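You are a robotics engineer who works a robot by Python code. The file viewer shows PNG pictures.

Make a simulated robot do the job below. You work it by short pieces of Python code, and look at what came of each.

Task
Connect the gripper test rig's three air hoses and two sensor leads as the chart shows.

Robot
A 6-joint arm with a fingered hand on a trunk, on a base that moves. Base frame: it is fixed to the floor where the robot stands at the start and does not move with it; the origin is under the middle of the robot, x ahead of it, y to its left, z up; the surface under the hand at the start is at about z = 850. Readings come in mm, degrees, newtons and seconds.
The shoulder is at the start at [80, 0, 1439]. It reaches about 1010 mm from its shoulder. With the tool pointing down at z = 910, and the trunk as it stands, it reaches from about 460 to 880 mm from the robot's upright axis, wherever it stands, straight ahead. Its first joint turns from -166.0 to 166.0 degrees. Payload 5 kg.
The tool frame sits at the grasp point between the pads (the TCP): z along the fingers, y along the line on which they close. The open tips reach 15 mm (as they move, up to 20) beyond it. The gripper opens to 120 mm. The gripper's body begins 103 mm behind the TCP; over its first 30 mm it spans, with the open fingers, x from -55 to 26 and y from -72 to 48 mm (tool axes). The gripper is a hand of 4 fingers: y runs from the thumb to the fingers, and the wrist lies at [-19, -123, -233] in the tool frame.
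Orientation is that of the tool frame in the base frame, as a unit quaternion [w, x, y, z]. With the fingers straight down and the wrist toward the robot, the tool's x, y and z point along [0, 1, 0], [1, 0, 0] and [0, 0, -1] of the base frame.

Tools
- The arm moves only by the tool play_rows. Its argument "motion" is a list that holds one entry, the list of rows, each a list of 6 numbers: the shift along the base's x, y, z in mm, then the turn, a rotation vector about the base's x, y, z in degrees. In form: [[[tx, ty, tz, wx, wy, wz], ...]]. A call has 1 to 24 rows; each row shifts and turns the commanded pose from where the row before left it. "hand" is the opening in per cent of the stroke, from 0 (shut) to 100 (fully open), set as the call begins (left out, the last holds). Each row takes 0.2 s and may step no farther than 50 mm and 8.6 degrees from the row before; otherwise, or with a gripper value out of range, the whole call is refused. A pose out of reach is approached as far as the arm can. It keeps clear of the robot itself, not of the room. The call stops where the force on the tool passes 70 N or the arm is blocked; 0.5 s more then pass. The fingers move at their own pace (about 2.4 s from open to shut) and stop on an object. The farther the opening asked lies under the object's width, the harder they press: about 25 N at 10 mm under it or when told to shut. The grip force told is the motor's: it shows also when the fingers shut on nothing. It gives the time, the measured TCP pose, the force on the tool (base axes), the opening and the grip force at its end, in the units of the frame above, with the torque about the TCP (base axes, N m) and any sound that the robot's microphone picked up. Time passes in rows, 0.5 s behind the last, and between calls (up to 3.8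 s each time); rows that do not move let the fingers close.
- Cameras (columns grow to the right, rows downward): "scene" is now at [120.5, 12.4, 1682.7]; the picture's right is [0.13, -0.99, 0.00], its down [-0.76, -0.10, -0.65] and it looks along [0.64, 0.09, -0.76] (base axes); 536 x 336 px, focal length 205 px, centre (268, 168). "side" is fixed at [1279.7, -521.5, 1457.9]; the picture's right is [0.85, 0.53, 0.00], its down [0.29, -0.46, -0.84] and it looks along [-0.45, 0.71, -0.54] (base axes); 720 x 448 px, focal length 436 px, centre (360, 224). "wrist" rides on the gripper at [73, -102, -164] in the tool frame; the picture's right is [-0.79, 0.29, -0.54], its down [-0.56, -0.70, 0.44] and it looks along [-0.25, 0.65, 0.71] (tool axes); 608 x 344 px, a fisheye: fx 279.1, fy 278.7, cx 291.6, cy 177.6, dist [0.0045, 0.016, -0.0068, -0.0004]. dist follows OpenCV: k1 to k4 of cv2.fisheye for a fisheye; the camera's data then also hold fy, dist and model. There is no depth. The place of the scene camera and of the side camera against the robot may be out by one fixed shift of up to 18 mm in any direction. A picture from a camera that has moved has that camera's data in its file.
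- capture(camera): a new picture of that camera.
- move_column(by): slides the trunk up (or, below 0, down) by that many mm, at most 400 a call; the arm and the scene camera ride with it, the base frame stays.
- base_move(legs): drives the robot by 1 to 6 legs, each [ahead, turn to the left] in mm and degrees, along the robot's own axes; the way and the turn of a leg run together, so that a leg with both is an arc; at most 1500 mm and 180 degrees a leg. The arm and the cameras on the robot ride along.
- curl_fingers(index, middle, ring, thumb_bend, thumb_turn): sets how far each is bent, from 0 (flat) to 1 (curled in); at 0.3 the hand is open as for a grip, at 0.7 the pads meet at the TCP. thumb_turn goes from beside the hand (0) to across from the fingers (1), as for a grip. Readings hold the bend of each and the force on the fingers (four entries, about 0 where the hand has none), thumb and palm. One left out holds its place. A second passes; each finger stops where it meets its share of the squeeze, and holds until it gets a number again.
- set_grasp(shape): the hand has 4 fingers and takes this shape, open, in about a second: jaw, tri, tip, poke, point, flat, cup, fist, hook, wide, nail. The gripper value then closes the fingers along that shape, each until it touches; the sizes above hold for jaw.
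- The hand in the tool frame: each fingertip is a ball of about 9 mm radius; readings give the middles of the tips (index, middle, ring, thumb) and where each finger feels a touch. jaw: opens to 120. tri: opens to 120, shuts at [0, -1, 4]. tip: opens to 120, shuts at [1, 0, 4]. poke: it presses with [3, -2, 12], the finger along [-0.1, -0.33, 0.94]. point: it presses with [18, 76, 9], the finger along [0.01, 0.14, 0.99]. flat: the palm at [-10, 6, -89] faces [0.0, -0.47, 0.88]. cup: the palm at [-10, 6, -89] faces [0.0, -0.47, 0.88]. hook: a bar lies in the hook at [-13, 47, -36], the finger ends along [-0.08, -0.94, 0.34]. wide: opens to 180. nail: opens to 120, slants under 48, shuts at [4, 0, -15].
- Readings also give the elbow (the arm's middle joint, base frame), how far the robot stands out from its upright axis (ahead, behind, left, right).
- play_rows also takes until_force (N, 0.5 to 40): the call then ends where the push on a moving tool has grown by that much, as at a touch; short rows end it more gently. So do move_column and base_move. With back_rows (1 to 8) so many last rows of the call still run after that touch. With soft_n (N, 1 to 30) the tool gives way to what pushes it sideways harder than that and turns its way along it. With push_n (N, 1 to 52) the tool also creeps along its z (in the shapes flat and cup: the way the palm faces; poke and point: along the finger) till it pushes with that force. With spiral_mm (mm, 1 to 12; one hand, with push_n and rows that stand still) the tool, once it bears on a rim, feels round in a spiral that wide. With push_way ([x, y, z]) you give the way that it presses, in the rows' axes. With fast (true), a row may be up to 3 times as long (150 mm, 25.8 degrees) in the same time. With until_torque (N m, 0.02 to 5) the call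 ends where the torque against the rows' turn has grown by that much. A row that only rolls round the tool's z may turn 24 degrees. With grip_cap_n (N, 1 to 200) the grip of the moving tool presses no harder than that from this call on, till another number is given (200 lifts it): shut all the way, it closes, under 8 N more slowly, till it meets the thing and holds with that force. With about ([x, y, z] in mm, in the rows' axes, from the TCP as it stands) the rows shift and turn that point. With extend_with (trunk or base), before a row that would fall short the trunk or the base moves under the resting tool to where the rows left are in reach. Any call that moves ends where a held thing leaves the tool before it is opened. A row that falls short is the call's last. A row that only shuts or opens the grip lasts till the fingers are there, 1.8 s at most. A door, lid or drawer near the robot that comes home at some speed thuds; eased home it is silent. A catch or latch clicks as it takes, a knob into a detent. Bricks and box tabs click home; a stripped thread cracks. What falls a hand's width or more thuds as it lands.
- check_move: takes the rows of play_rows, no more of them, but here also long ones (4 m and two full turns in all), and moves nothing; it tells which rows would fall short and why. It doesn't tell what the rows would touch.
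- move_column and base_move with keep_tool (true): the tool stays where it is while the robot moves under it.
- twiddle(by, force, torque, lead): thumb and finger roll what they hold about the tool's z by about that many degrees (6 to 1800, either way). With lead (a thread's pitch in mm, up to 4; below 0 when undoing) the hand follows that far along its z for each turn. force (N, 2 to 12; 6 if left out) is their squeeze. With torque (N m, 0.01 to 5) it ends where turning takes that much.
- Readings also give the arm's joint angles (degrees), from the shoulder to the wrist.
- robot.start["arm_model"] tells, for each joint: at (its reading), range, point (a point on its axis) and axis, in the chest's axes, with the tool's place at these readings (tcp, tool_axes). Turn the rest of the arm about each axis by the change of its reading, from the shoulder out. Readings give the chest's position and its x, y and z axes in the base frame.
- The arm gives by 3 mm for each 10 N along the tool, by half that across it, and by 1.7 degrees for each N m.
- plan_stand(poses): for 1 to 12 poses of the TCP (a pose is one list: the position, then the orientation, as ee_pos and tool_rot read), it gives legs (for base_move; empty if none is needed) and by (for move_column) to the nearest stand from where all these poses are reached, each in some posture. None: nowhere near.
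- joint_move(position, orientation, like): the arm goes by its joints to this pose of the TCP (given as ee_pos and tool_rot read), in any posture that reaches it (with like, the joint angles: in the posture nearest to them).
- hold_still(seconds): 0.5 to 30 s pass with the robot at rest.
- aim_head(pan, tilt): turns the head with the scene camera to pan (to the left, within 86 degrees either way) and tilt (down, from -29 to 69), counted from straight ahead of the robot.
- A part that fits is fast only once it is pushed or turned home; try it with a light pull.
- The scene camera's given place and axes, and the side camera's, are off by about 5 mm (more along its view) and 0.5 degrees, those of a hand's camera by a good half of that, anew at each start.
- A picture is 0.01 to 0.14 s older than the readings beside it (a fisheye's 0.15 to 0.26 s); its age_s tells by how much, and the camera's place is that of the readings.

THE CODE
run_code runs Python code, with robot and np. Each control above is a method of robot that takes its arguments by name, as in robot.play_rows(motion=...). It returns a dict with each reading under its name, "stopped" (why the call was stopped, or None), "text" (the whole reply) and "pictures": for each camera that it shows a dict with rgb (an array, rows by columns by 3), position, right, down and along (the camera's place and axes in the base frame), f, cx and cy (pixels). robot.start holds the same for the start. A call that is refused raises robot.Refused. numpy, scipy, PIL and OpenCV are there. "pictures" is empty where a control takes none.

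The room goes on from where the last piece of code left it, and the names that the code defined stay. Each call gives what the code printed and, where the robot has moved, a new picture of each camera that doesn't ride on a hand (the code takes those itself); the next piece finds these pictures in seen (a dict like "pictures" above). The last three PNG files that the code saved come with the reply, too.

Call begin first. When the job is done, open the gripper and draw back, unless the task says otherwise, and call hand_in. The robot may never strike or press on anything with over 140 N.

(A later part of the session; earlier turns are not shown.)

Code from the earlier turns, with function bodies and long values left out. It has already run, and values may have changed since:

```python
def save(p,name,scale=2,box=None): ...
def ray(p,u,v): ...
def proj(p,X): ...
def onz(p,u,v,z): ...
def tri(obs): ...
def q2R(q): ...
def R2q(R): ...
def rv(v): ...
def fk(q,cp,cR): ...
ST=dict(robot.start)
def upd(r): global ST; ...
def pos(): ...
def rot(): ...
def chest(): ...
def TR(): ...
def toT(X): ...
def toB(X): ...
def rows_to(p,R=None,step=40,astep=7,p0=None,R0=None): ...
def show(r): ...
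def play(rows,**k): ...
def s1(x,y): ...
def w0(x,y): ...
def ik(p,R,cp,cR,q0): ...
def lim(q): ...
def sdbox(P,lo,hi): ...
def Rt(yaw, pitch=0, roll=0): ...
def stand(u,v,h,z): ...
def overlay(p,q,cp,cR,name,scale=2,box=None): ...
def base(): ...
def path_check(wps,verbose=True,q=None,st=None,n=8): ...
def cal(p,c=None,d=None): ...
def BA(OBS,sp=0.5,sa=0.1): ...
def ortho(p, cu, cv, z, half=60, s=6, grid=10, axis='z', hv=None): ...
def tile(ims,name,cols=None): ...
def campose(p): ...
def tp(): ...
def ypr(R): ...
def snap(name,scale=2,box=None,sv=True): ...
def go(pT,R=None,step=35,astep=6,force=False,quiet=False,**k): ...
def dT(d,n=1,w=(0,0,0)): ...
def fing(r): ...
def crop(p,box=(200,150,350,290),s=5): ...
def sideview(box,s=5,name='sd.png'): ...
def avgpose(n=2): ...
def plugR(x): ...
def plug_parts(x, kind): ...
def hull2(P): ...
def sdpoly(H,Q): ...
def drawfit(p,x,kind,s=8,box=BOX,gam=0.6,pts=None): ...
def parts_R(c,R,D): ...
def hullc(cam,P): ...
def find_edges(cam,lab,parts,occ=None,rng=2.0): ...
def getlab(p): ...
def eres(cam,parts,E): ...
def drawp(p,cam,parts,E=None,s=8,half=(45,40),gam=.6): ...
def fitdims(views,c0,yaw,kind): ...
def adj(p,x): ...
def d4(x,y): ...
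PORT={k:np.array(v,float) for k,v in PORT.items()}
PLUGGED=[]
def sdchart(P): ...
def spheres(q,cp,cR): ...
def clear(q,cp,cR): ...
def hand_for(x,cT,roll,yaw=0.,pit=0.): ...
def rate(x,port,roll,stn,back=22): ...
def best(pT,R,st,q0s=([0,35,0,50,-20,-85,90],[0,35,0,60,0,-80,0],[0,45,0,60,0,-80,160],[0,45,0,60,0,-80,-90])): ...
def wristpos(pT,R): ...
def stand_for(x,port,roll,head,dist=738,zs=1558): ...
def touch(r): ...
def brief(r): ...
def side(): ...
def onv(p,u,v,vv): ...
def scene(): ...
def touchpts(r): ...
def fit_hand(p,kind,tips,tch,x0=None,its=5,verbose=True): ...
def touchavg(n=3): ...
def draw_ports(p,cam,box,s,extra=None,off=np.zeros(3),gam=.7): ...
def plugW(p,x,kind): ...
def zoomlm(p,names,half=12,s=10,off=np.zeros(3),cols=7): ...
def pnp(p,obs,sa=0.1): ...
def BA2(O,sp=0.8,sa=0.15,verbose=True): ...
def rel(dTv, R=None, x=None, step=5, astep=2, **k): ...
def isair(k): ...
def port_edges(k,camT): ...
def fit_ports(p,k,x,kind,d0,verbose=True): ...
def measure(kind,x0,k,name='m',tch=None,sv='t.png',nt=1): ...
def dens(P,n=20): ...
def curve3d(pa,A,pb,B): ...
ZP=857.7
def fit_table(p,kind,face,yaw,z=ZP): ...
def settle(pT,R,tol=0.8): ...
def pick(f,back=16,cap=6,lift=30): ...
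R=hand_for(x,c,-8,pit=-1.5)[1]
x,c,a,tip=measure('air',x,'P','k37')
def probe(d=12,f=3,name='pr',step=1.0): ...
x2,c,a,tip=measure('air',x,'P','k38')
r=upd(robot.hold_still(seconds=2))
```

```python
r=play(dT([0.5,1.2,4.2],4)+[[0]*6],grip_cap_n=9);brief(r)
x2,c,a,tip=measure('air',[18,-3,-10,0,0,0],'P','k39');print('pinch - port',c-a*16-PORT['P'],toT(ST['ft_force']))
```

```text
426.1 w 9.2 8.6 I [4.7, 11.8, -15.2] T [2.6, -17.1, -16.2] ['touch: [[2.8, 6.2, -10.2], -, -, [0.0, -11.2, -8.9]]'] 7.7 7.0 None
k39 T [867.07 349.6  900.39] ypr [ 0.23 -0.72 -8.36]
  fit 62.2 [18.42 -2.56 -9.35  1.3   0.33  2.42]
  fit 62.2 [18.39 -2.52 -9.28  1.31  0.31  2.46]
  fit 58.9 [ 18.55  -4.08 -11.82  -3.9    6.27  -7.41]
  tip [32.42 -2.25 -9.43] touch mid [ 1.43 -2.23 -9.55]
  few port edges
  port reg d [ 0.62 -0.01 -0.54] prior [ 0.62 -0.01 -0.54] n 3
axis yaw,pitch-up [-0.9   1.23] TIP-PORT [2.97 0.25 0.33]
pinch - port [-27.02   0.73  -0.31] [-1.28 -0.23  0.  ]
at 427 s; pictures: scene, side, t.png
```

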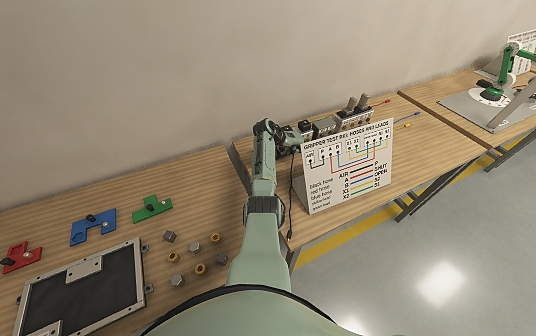

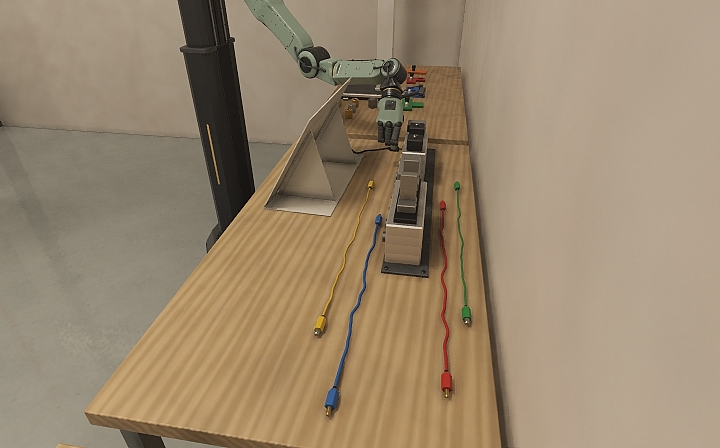

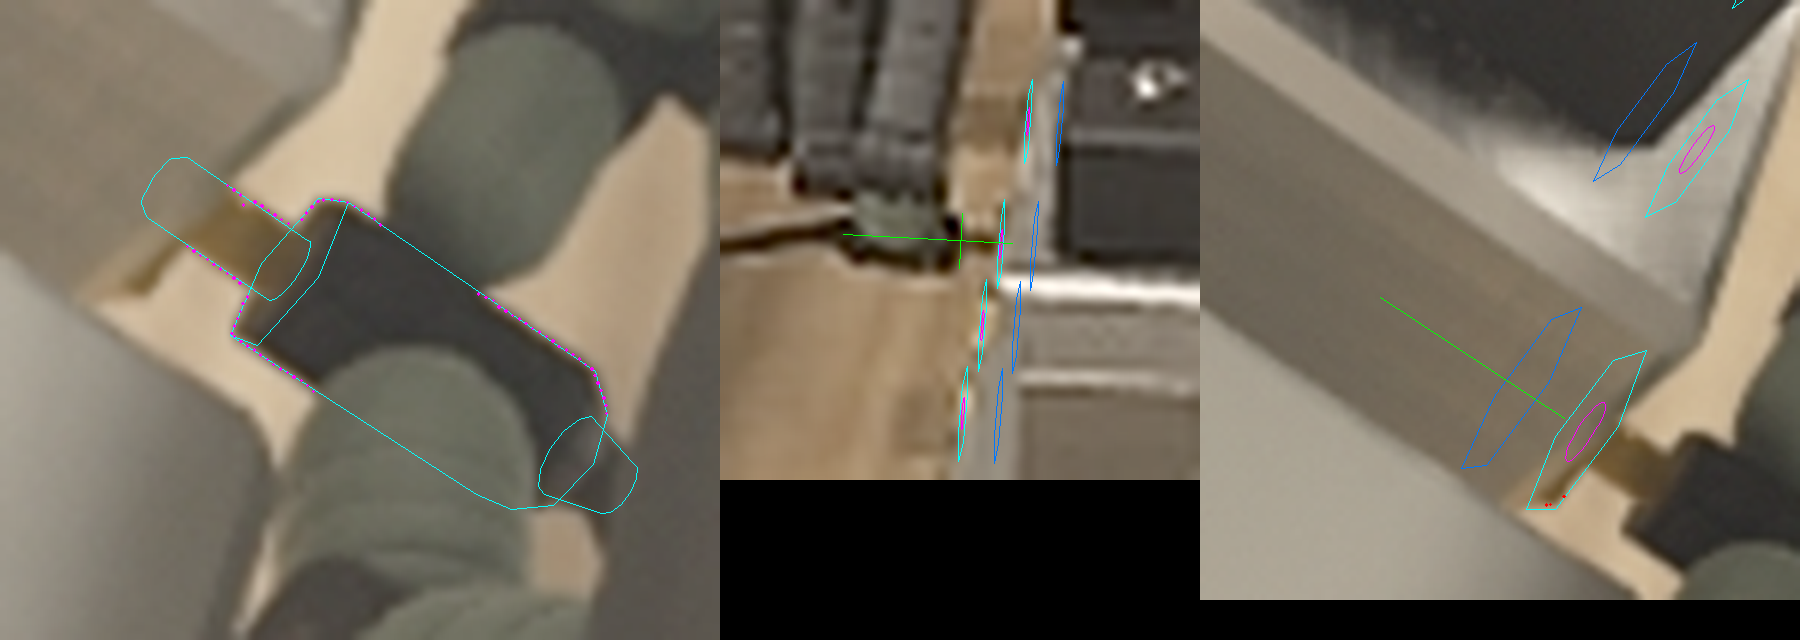

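```python
def pr(r):
    print('u %.1f'%toT(r['ee_pos'])[0],'F',toT(r['ft_force']),'w',r['grip_width'],'I',r['fingertips'][0],'T',r['fingertips'][3],touch(r),[l for l in r['text'].split('\n') if 'sound' in l or 'mean' in l or 'stop' in l or 'heard' in l or 'click' in l])
ims=[]
r=play([[0]*6]*2,grip_cap_n=15);pr(r)
for i in range(3):
    r=play(dT([2,0,0],2)+[[0]*6]*2);pr(r)
    ims.append(crop(robot.capture(camera='wrist')['pictures']['wrist'],(220,170,320,270),6))
    if r['stopped'] or toT(r['ft_force'])[0]<-8: break
tile(ims,'t.png')
```

```text
u 867.8 F [-1.62 -0.52  0.2 ] w 8.1 I [4.7, 11.8, -15.2] T [2.6, -17.1, -16.2] ['touch: [[1.6, 5.5, -8.4], -, -, [-0.1, -9.6, -8.6]]'] ['mean force: [-1.98, -1.42, -0.16]']
u 868.6 F [-4.3  -0.71  1.  ] w 7.6 I [5.5, 11.9, -13.4] T [2.6, -14.8, -15.8] ['touch: [[1.6, 6.0, -8.9], -, -, [-0.1, -9.4, -8.6]]'] ['mean force: [-3.02, -2.13, 0.43]']
u 869.3 F [-4.72 -0.43  0.7 ] w 7.5 I [5.5, 11.9, -13.4] T [1.5, -15.2, -15.9] ['touch: [[0.9, 5.5, -8.1], -, -, [0.2, -9.7, -9.3]]'] ['mean force: [-3.91, -2.36, 0.5]']
u 873.1 F [-3.75 -1.48  0.5 ] w 7.4 I [5.5, 11.9, -13.4] T [1.5, -15.2, -15.9] ['touch: [[2.6, 5.2, -9.7], -, -, [0.0, -8.7, -8.7]]'] ['mean force: [-2.82, -2.07, 0.58]']
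at 431 s; pictures: scene, side, t.png
```

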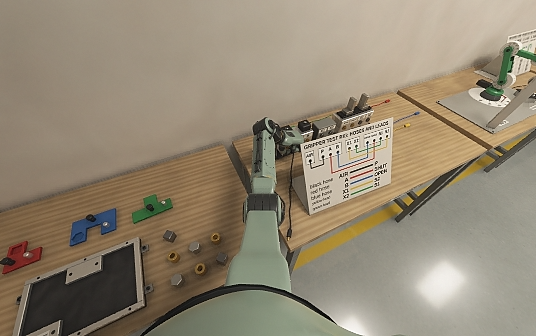

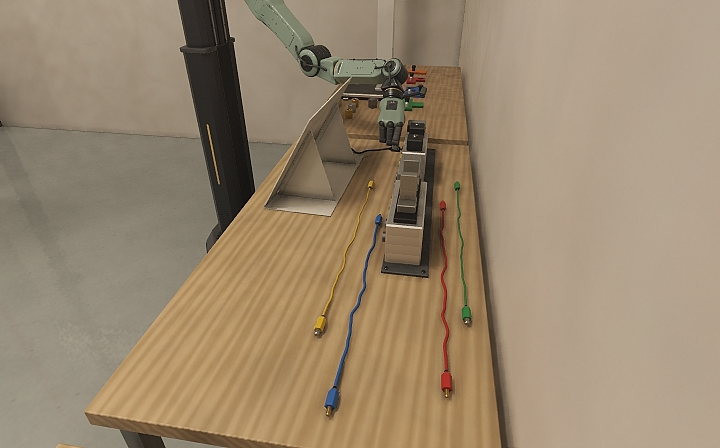

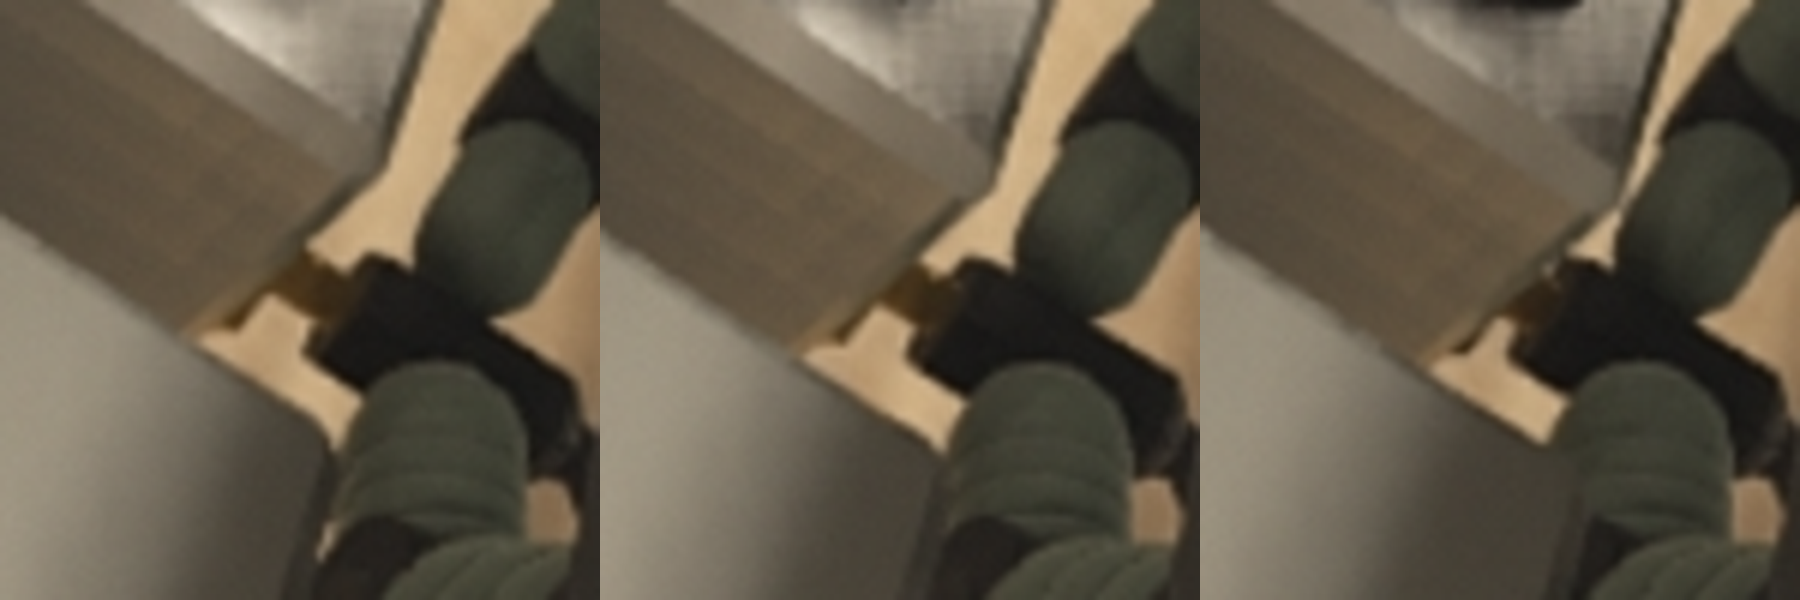

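```python
ims=[]
for i in range(6):
    r=play(dT([2,-0.8 if i==0 else 0,0],2)+[[0]*6]*2);pr(r)
    ims.append(crop(robot.capture(camera='wrist')['pictures']['wrist'],(220,170,320,270),5))
    if r['stopped'] or toT(r['ft_force'])[0]<-12 or 'click' in r['text']: break
print(r['text'])
tile(ims,'t.png',3)
```

```text
u 873.3 F [-5.73  0.53  1.5 ] w 7.4 I [5.5, 11.9, -13.4] T [1.5, -15.2, -15.9] ['touch: [[2.8, 6.5, -9.1], -, -, [-0.4, -9.1, -10.5]]'] ['mean force: [-6.19, -2.77, 1.06]']
u 873.9 F [-8.27  0.94  1.4 ] w 8.0 I [5.5, 11.9, -13.4] T [1.5, -15.2, -15.9] ['touch: [[2.4, 6.4, -9.1], -, -, [0.5, -8.6, -9.7]]'] ['mean force: [-7.52, -2.5, 0.62]']
u 874.9 F [-11.13   0.82   1.1 ] w 8.0 I [5.5, 11.9, -13.4] T [2.4, -15.3, -15.8] ['touch: [[1.3, 5.6, -8.8], -, -, [0.2, -8.6, -9.5]]'] ['mean force: [-10.73, -3.39, 0.8]']
u 876.2 F [-11.25   0.55   0.8 ] w 8.0 I [5.5, 11.9, -13.4] T [2.4, -15.3, -15.8] ['touch: [[1.7, 5.5, -8.8], -, -, [-0.4, -9.6, -9.7]]'] ['mean force: [-11.17, -3.67, 0.81]']
u 877.4 F [-12.12   0.8    2.8 ] w 8.1 I [5.5, 11.9, -13.4] T [2.4, -15.3, -15.8] ['touch: [[1.7, 6.0, -8.7], -, -, [-0.6, -9.2, -10.2]]'] ['mean force: [-11.84, -4.33, 2.32]']
time_s: 435.1
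ee_pos: [678.1, 655.6, 901.0]
tool_rot: [0.071, 0.978, 0.196, 0.02]
ft_force: [-11.5, -3.9, 2.8]
mean force: [-11.84, -4.33, 2.32]
wrist_torque: [0.08, -0.17, 0.05]
grip_width: 8.1
finger_force: 15.2
shape: nail
bend: [0.74, 1.0, 1.0, 0.48, 1.0]
finger forces: [14.3, 0.1, 0.0, 0.0, 15.2, 0.0]
fingertips: [[5.5, 11.9, -13.4], [-10.9, -3.0, -70.5], [-33.0, -5.6, -77.8], [2.4, -15.3, -15.8]]
touch: [[1.7, 6.0, -8.7], -, -, [-0.6, -9.2, -10.2]]
joint angles: [24.8, 45.6, 0.0, 50.3, -41.1, -76.0, 67.6]
elbow: [257.7, 809.9, 1117.4]
joints allow a turn about the tool's z of: [20.0, -120.0]
trunk travel left (down, up): [-652.0, 188.0]
robot x, y, heading: [-129.5, 797.8, 21.7]
stands out: [789.0, 296.0, 338.0, 491.0]
chest position: [-136.7, 794.8, 1373.7]
chest axes: [[0.9286, 0.371, 0.0017], [-0.371, 0.9286, -0.0001], [-0.0016, -0.0005, 1.0]]
head pan, tilt: [-25.0, 50.0]
at 435 s; pictures: scene, side, t.png
```

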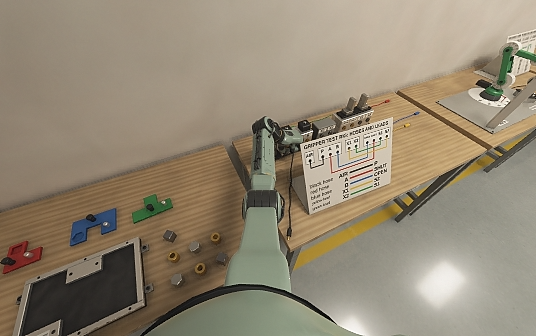

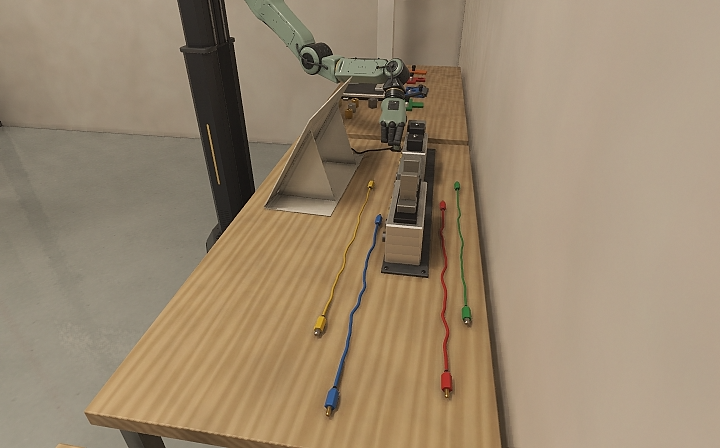

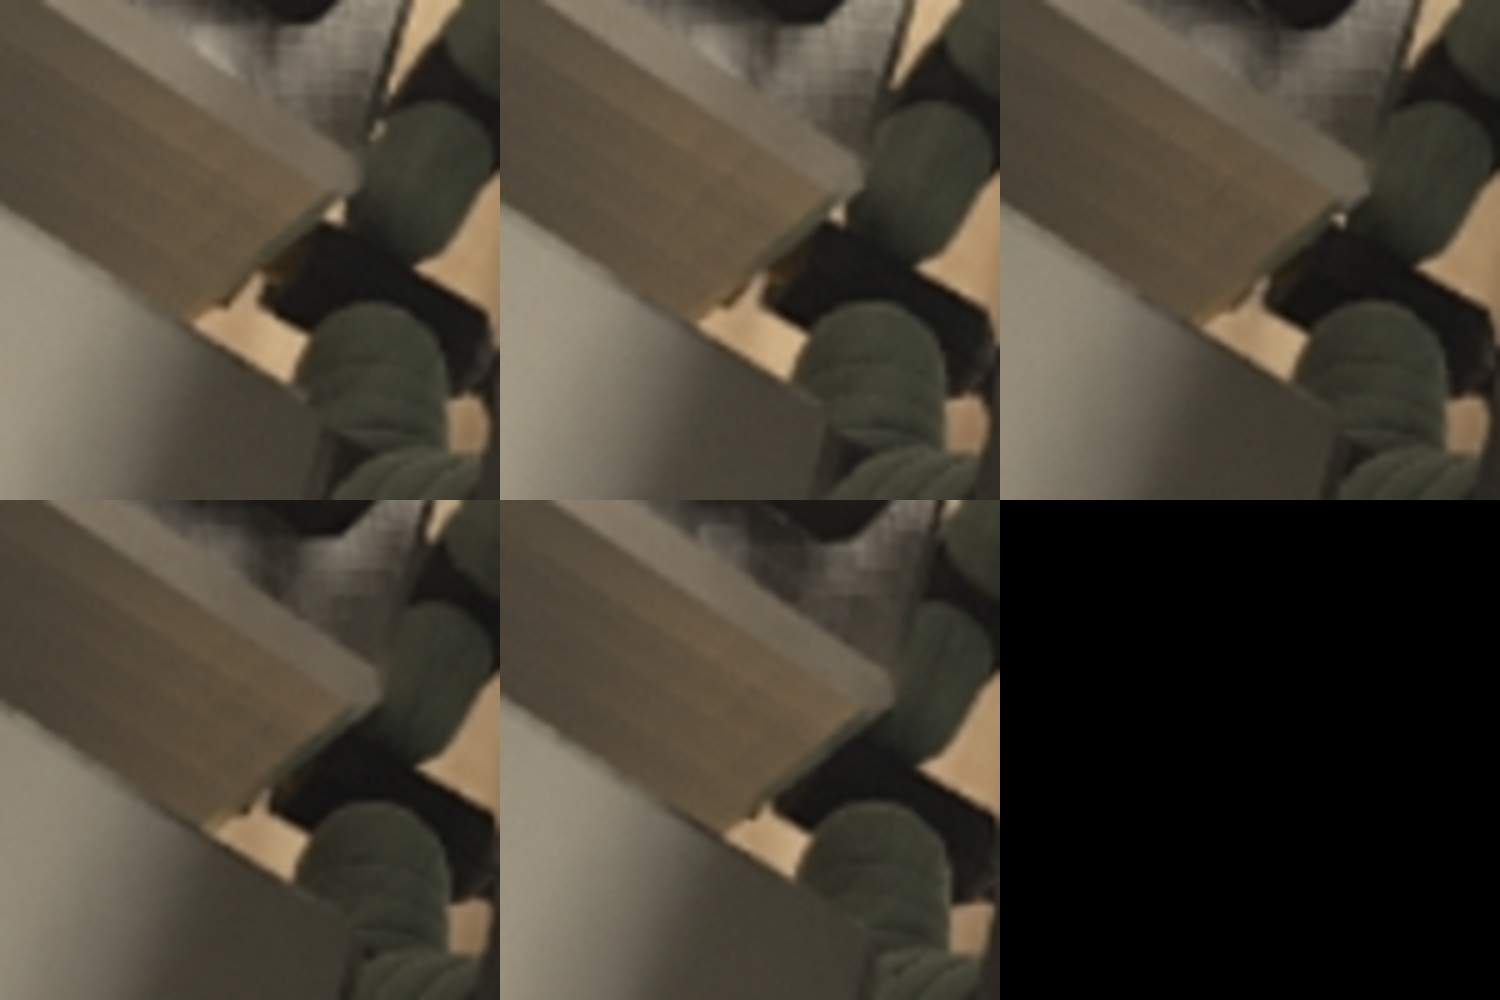

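```python
def pr(r):
    m=toT(r['mean force']) if 'mean force' in r else toT(r['ft_force'])
    extra=[l for l in r['text'].split('\n') if not l.startswith(('time_s','ee_pos','tool_rot','ft_force','wrist_torque','grip_width','finger_force','shape','bend','finger forces','fingertips','joint','elbow','trunk travel','robot x','stands out','chest','head pan','mean force'))]
    print('u %.1f'%toT(r['ee_pos'])[0],'F',m,'w',r['grip_width'],r['finger_force'],'ff',r['finger forces'],extra);return m
ims=[]
r=play([[0]*6]*3,grip_cap_n=40);pr(r)
for i in range(4):
    r=play(dT([2,0,0],2)+[[0]*6]*2);m=pr(r)
    ims.append(crop(robot.capture(camera='wrist')['pictures']['wrist'],(220,170,320,270),5))
    if r['stopped'] or m[0]<-25 or 'click' in r['text']: break
tile(ims,'t.png',2)
```

```text
u 880.3 F [-11.49   1.12   2.08] w 6.8 25.2 ff [24.9, 0.0, 0.1, 0.1, 25.6, 0.0] ['touch: [[0.7, 4.6, -8.6], -, -, [-0.8, -9.9, -9.1]]']
u 880.8 F [-9.92  1.81  2.27] w 6.7 25.1 ff [24.6, 0.1, 0.1, 0.0, 26.0, 0.1] ['touch: [[0.2, 5.1, -7.3], -, -, [-1.1, -10.2, -8.6]]', 'heard: snap']
u 881.5 F [-12.71   2.36   1.24] w 6.7 25.8 ff [24.2, 0.0, 0.1, 0.1, 26.7, 0.0] ['touch: [[1.2, 5.4, -8.3], -, -, [-1.3, -10.0, -8.6]]']
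u 881.7 F [-17.57   2.73   1.94] w 6.5 25.1 ff [24.3, 0.1, 0.0, 0.1, 27.1, 0.0] ['touch: [[1.2, 4.3, -7.7], -, -, [-1.3, -9.4, -8.8]]']
u 884.9 F [-18.4    2.7    2.23] w 6.4 25.0 ff [25.8, 0.0, 0.1, 0.0, 29.7, 0.0] ['touch: [[2.0, 5.5, -8.7], -, -, [-2.2, -9.2, -10.3]]']
at 439 s; pictures: scene, side, t.png
```

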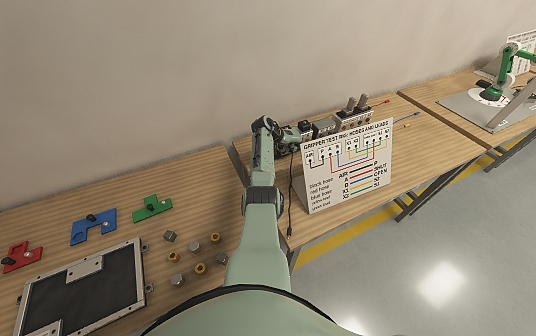

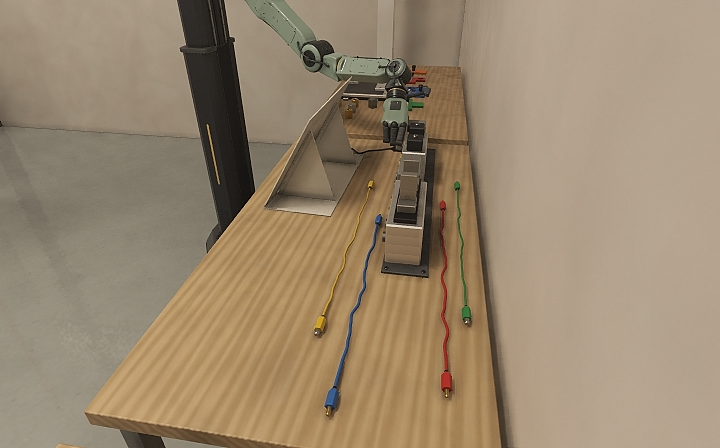

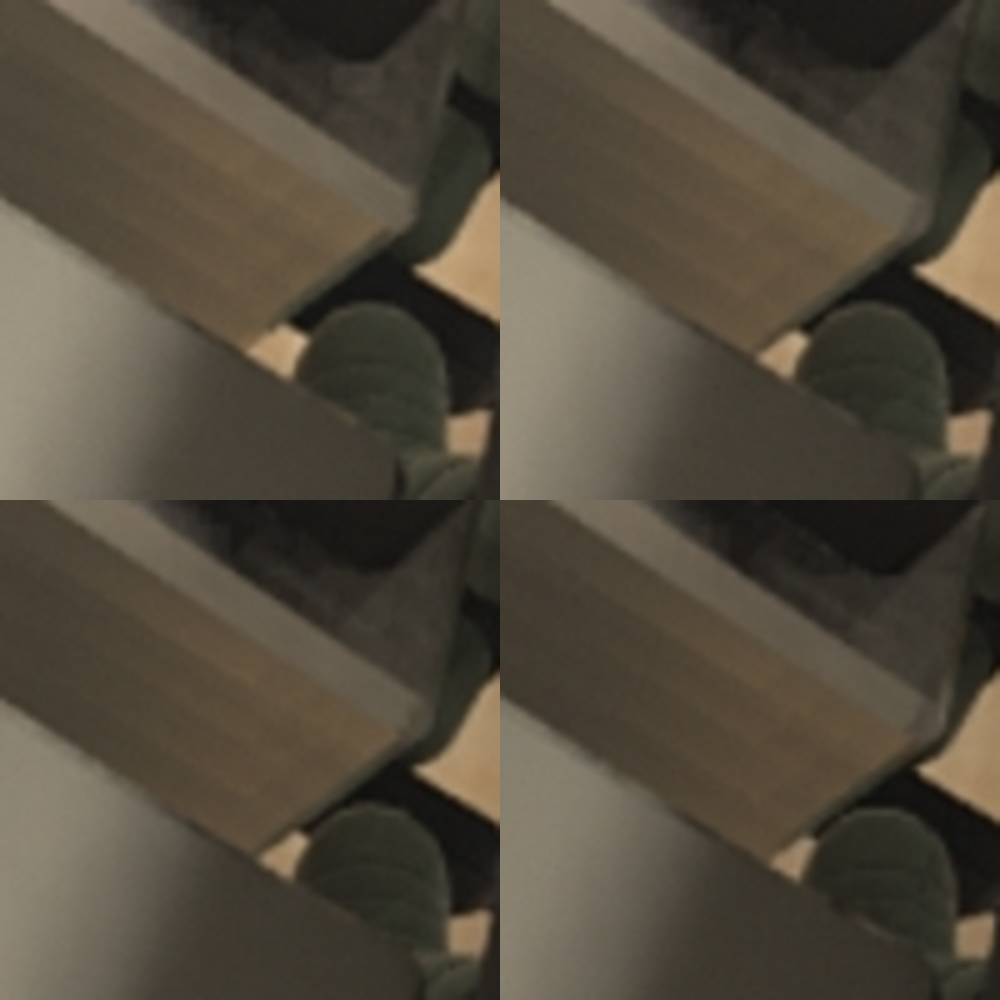

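```python
def pulltest(fmax=4.5,maxd=20):
    d=0
    while d<maxd:
        r=play(dT([-2,0,0],1)+[[0]*6]*2);m=pr(r);d+=2
        if m[0]>fmax or r['stopped']: break
    ok=m[0]>fmax
    if ok:
        r=play(dT([0.45*m[0],0,0],2)+[[0]*6]*2);pr(r)
    return ok
ok=pulltest();print('holds',ok)
if ok:
    r=play([[0]*6]*4,hand=22,grip_cap_n=200);pr(r)
    r=play(dT([-14,0,6],3)+dT([-12,0,50],5));pr(r)
    PLUGGED.append('P')
    r=go([815,400,985],Rt(35,0,-5),step=15);p=snap('k40',2)
```

```text
u 884.9 F [-15.63   1.3    2.03] w 6.4 24.8 ff [26.4, 0.0, 0.0, 0.0, 29.0, 0.0] ['touch: [[2.0, 5.0, -8.9], -, -, [-2.2, -9.3, -8.5]]']
u 884.8 F [-10.67   0.26   1.34] w 6.3 24.9 ff [26.8, 0.1, 0.0, 0.1, 28.1, 0.1] ['touch: [[1.5, 5.8, -9.5], -, -, [-2.2, -9.0, -8.3]]']
u 884.7 F [-7.1  -0.09  1.  ] w 6.3 25.1 ff [26.7, 0.0, 0.0, 0.0, 27.8, 0.0] ['touch: [[2.1, 5.9, -7.6], -, -, [-1.7, -9.3, -8.6]]']
u 883.4 F [-2.35 -0.45  0.43] w 6.3 24.9 ff [27.3, 0.0, 0.1, 0.0, 27.3, 0.0] ['touch: [[2.5, 6.1, -8.0], -, -, [-2.3, -8.6, -8.5]]']
u 883.5 F [ 2.91 -0.36  0.32] w 6.3 25.3 ff [27.1, 0.0, 0.0, 0.1, 26.2, 0.0] ['touch: [[2.1, 6.3, -8.3], -, -, [-1.4, -9.3, -9.2]]']
u 881.4 F [ 6.06 -1.78  0.3 ] w 6.3 25.3 ff [26.8, 0.0, 0.0, 0.0, 25.1, 0.1] ['touch: [[1.8, 5.6, -9.0], -, -, [-0.8, -9.2, -9.7]]']
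u 881.6 F [1.73 1.33 0.49] w 6.2 25.1 ff [25.2, 0.1, 0.1, 0.0, 26.5, 0.0] ['touch: [[2.0, 5.2, -8.9], -, -, [-1.3, -9.4, -8.2]]']
holds True
u 882.5 F [0.47 0.5  0.34] w 27.9 0.0 ff [0.0, 0.0, 0.0, 0.0, 0.1, 0.0] []
u 856.1 F [ 0.11 -0.26 -0.4 ] w 27.9 0.1 ff [0.0, 0.1, 0.0, 0.0, 0.0, 0.0] []
stop: None | T [817.9 399.4 984.3] F [ 0.46 -0.19  0.6 ] tq [-0.02  0.01  0.03] w 27.9 0.0 q [30.9, 30.2, 0.0, 95.2, -15.3, -86.1, 19.1] t 450.2
   > joints allow a turn about the tool's z of: [80.0, -130.0]
k40 T [816.32 399.65 983.34] ypr [35.04 -0.2  -4.86]
at 451 s; pictures: scene, side, k40.png
```

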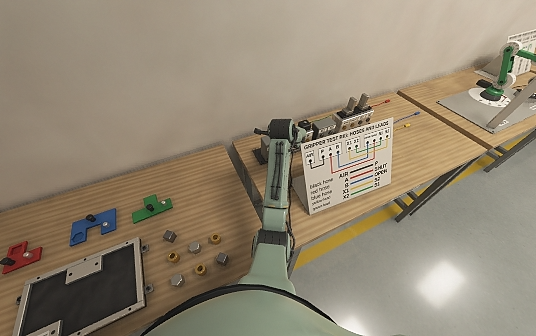

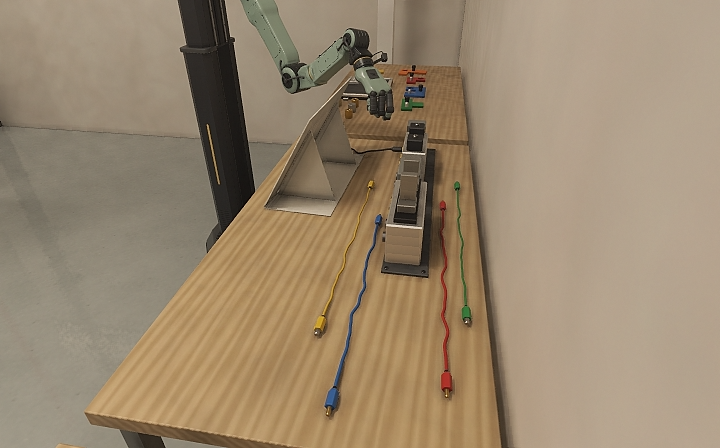

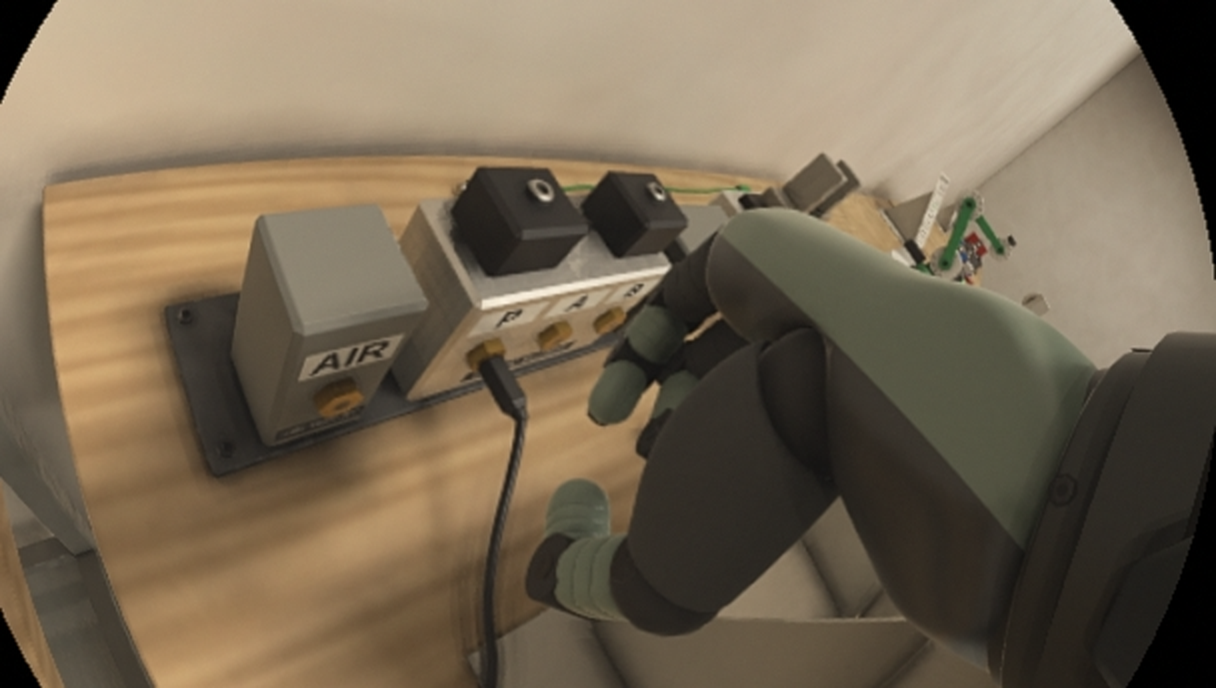

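```python
r=go([780,520,1000],Rt(60,0,0),step=20,quiet=True)
r=upd(robot.move_column(by=150,keep_tool=True))
path_check([([640,560,980],Rt(110)),([580,520,930],Rt(145))])
r=go([640,560,980],Rt(110),step=20);p=snap('k41',2)
ortho(p,580,500,857.5,110,4,hv=110,grid=20).save('t.png')
```

```text
wp [640 560 980] q [46, 4, 0, 109, 34, -95, -58] lim 20.2 err 0.0 {'chart': (47, 'palm'), 'wall': (305, 'index'), 'table': (146, 'index'), 'rig': (119, 'index'), 'next': (1201, 'wrist'), 'plugs': (171, 'curled')}
  wp [580 520 930] q [54, 12, 0, 90, 37, -111, -99] lim 3.7 err 0.0 {'chart': (47, 'palm'), 'wall': (305, 'index'), 'table': (96, 'index'), 'rig': (119, 'index'), 'next': (1110, 'wrist'), 'plugs': (171, 'curled')}
stop: None | T [638.98 560.11 981.4 ] F [ 0.23  0.55 -0.5 ] tq [-0.01  0.03  0.  ] w 27.9 0.1 q [45.8, 3.5, 0.0, 109.2, 33.6, -94.6, -58.2] t 457.6
   > joints allow a turn about the tool's z of: [130.0, -40.0]
k41 T [640.4  558.69 980.77] ypr [109.73   0.08   0.01]
at 458 s; pictures: scene, side, k41.png, t.png
```

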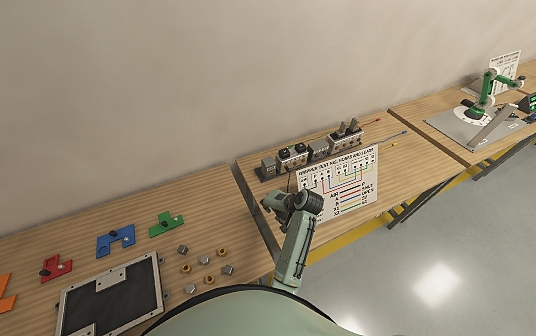

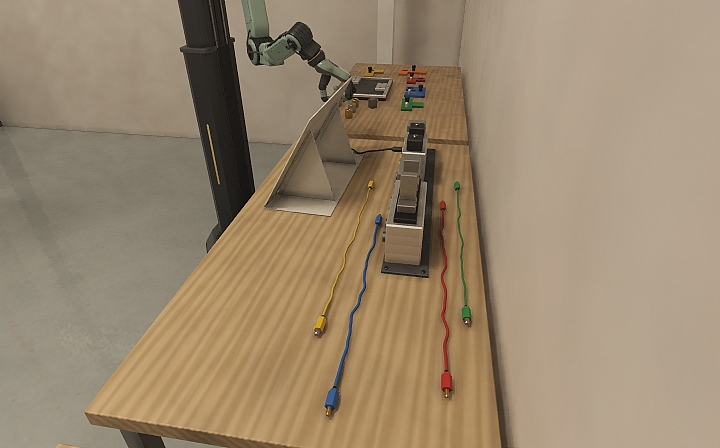

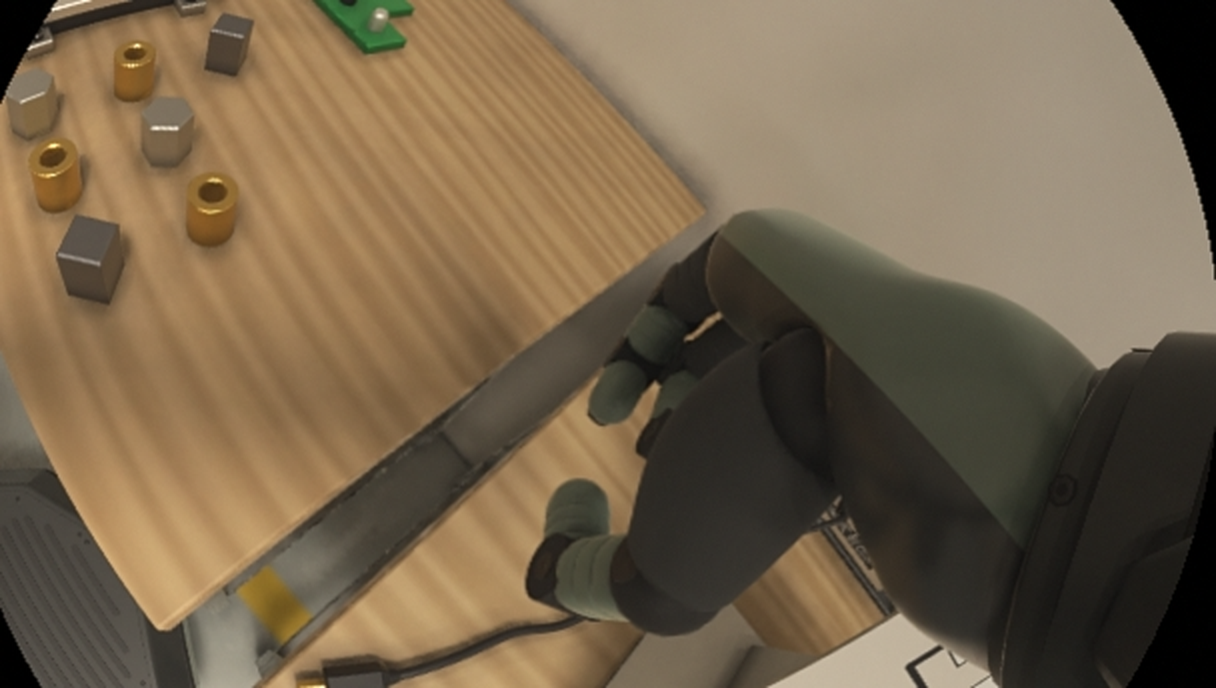

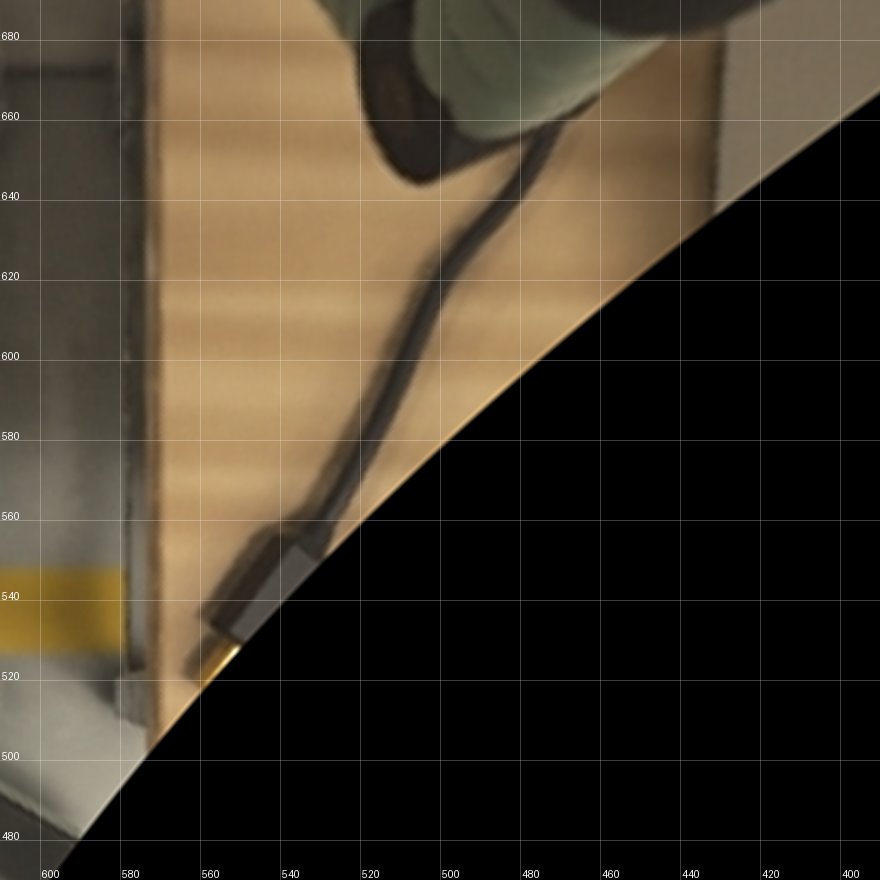

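```python
r=upd(robot.move_column(by=30,keep_tool=True))
path_check([([560,525,912],Rt(142)),([543,538,845],Rt(142))])
r=go([560,525,912],Rt(142),step=20);p=snap('k42',2)
f,i0=fit_table(p,'air',(528,550),142);tile([i0,ortho(p,540,540,ZP,40,7)],'t.png')
```

```text
wp [560 525 912] q [56, 8, 0, 86, 36, -105, -103] lim 9.8 err 0.0 {'chart': (81, 'palm'), 'wall': (433, 'curled'), 'table': (78, 'index'), 'rig': (220, 'curled'), 'next': (1118, 'wrist'), 'plugs': (249, 'curled')}
  wp [543 538 845] q [57, 7, 0, 77, 35, -97, -110] lim 9.8 err 0.0 {'chart': (73, 'palm'), 'wall': (433, 'curled'), 'table': (10, 'index'), 'rig': (220, 'curled'), 'next': (1118, 'wrist'), 'plugs': (249, 'curled')}
stop: None | T [560.43 524.89 914.9 ] F [ 0.57 -0.45 -0.2 ] tq [0.01 0.03 0.01] w 27.9 0.1 q [56.5, 8.5, 0.0, 86.6, 36.6, -105.7, -102.5] t 460.9
   > joints allow a turn about the tool's z of: [200.0, -20.0]
k42 T [561.63 524.55 914.19] ypr [142.15  -0.    -0.29]
table fit [529.37 549.12 144.25] ee-cam [-1.17  0.43  0.81]
at 461 s; pictures: scene, side, k42.png, t.png
```

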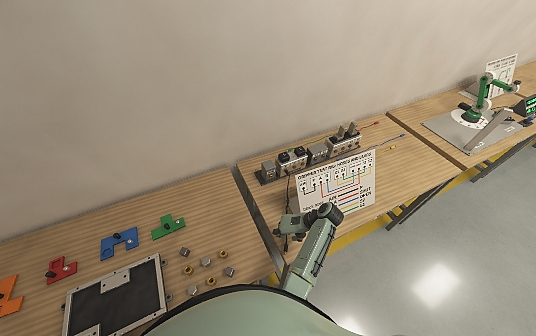

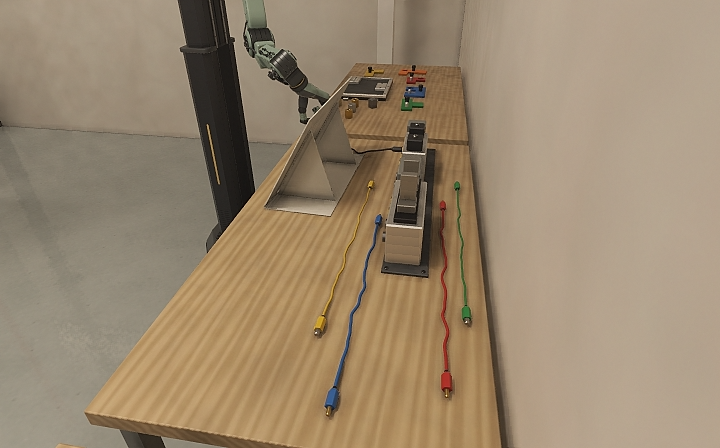

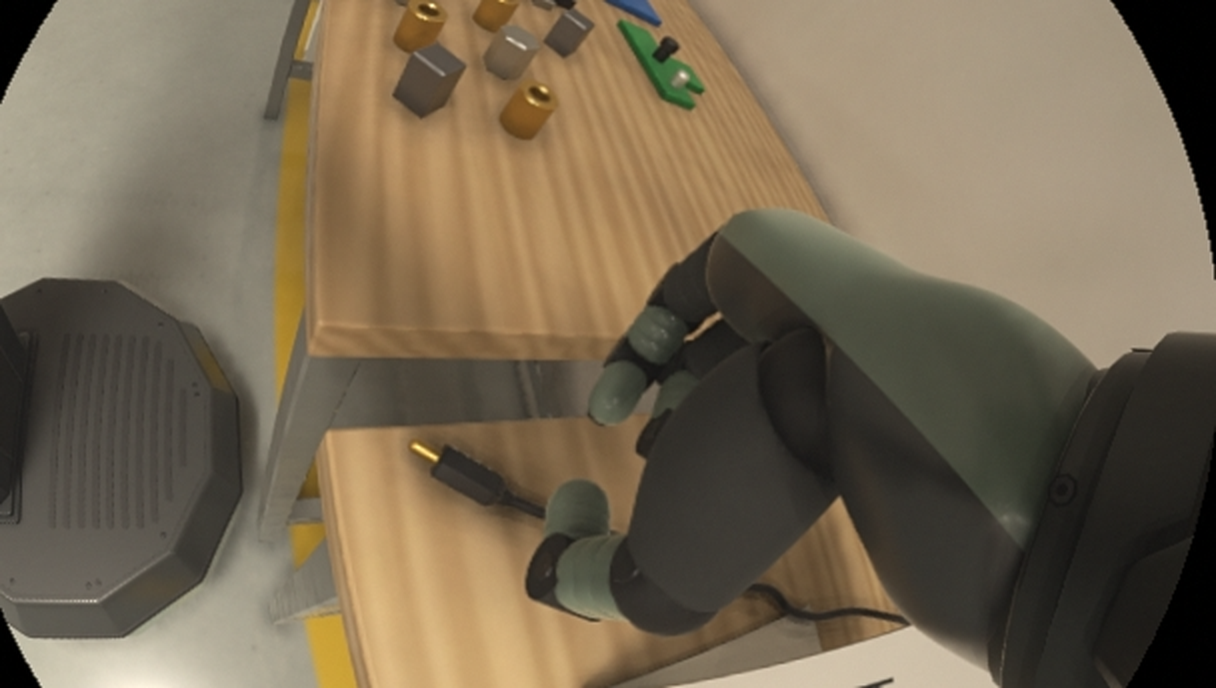

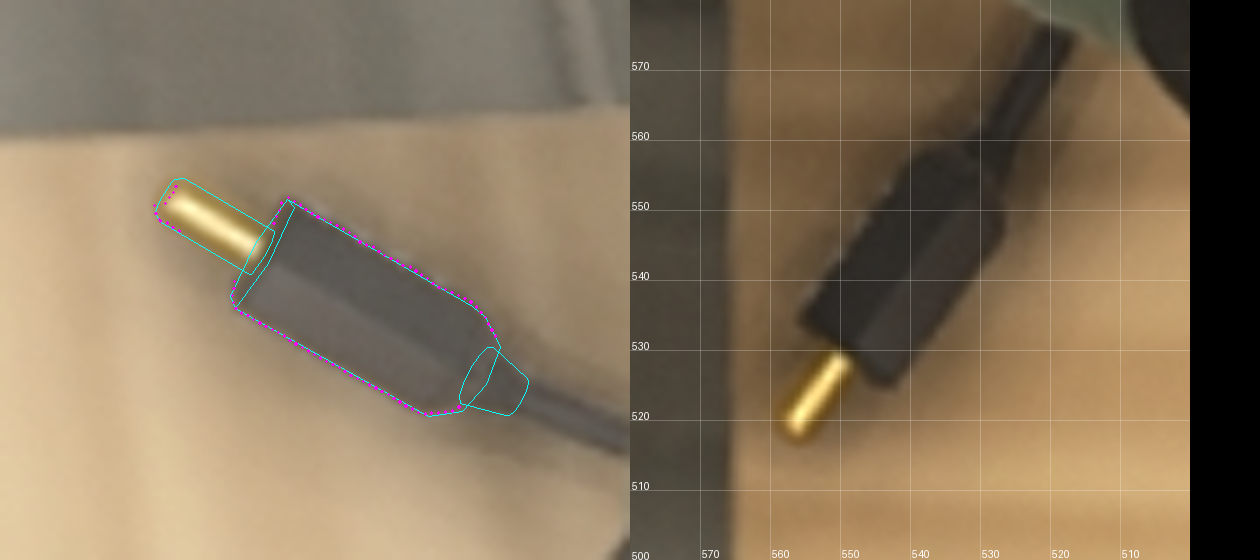

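```python
ims=pick(f,back=17)
wps=[([630,575,885],Rt(95)),([730,565,890],Rt(45)),([800,505,895],Rt(12,0,-4))]
for wp,R in wps:
    r=go(wp,R,step=12,astep=5,quiet=True);brief(r)
    ims.append(crop(robot.capture(camera='wrist')['pictures']['wrist'],(230,170,340,280),4))
tile(ims,'t.png',3)
r=upd(robot.move_column(by=-130,keep_tool=True));brief(r)
sideview((320,100,440,200),8)
```

```text
stop: stopped in row 10: the force on the tool changed by as much as was asked; the commanded pose now lies on the row's line, as far along as the tool got | T [545.4  538.26 844.2 ] F [ 0.22 -0.52  1.9 ] tq [0.03 0.01 0.  ] w 28.6 0.1 q [56.8, 7.7, 0.0, 75.8, 34.5, -97.8, -111.4] t 466.6
   > touch: [[7.6, 18.6, -6.4], -, -, -]
   > joints allow a turn about the tool's z of: [250.0, -70.0]
   > stopped in row 10: the force on the tool changed by as much as was asked; the commanded pose now lies on the row's line, as far along as the tool got
pk0 T [545.24 537.52 843.72] ypr [144.4   -0.14  -0.18]
470.2 w 13.3 6.0 I [4.5, 14.2, -15.9] T [2.1, -18.8, -17.5] ['touch: [[4.4, 8.9, -12.8], -, -, [3.3, -10.6, -14.7]]'] 6.2 5.1 None
pk1 T [546.16 537.63 843.15] ypr [144.42  -0.13  -0.2 ]
472.2 w 12.7 6.0 I [5.3, 13.5, -15.1] T [2.1, -18.8, -17.5] ['touch: [[4.4, 6.5, -13.7], -, -, [3.9, -11.3, -13.9]]'] 4.4 4.1 None
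pk2 T [547.51 537.62 872.11] ypr [144.44  -0.22  -0.24]
475.3 w 12.6 6.3 I [5.3, 13.5, -15.1] T [2.1, -18.8, -17.5] ['touch: [[5.4, 7.1, -13.9], -, -, [3.6, -10.8, -13.6]]'] 4.3 3.9 None
477.6 w 11.9 5.9 I [5.6, 13.0, -15.3] T [3.0, -18.1, -16.4] ['touch: [[4.9, 6.2, -13.9], -, -, [4.3, -11.9, -12.4]]'] 4.9 4.3 None
479.7 w 11.9 5.8 I [5.6, 13.0, -15.3] T [3.0, -18.1, -16.4] ['touch: [[4.6, 5.9, -13.5], -, -, [3.5, -12.3, -12.9]]'] 4.8 4.4 None
482.2 w 11.6 6.1 I [5.6, 13.0, -15.3] T [3.0, -18.1, -16.4] ['touch: [[4.1, 5.9, -14.1], -, -, [4.0, -11.4, -13.0]]'] 4.5 4.0 None
at 482 s; pictures: scene, side, t.png, sd.png
```

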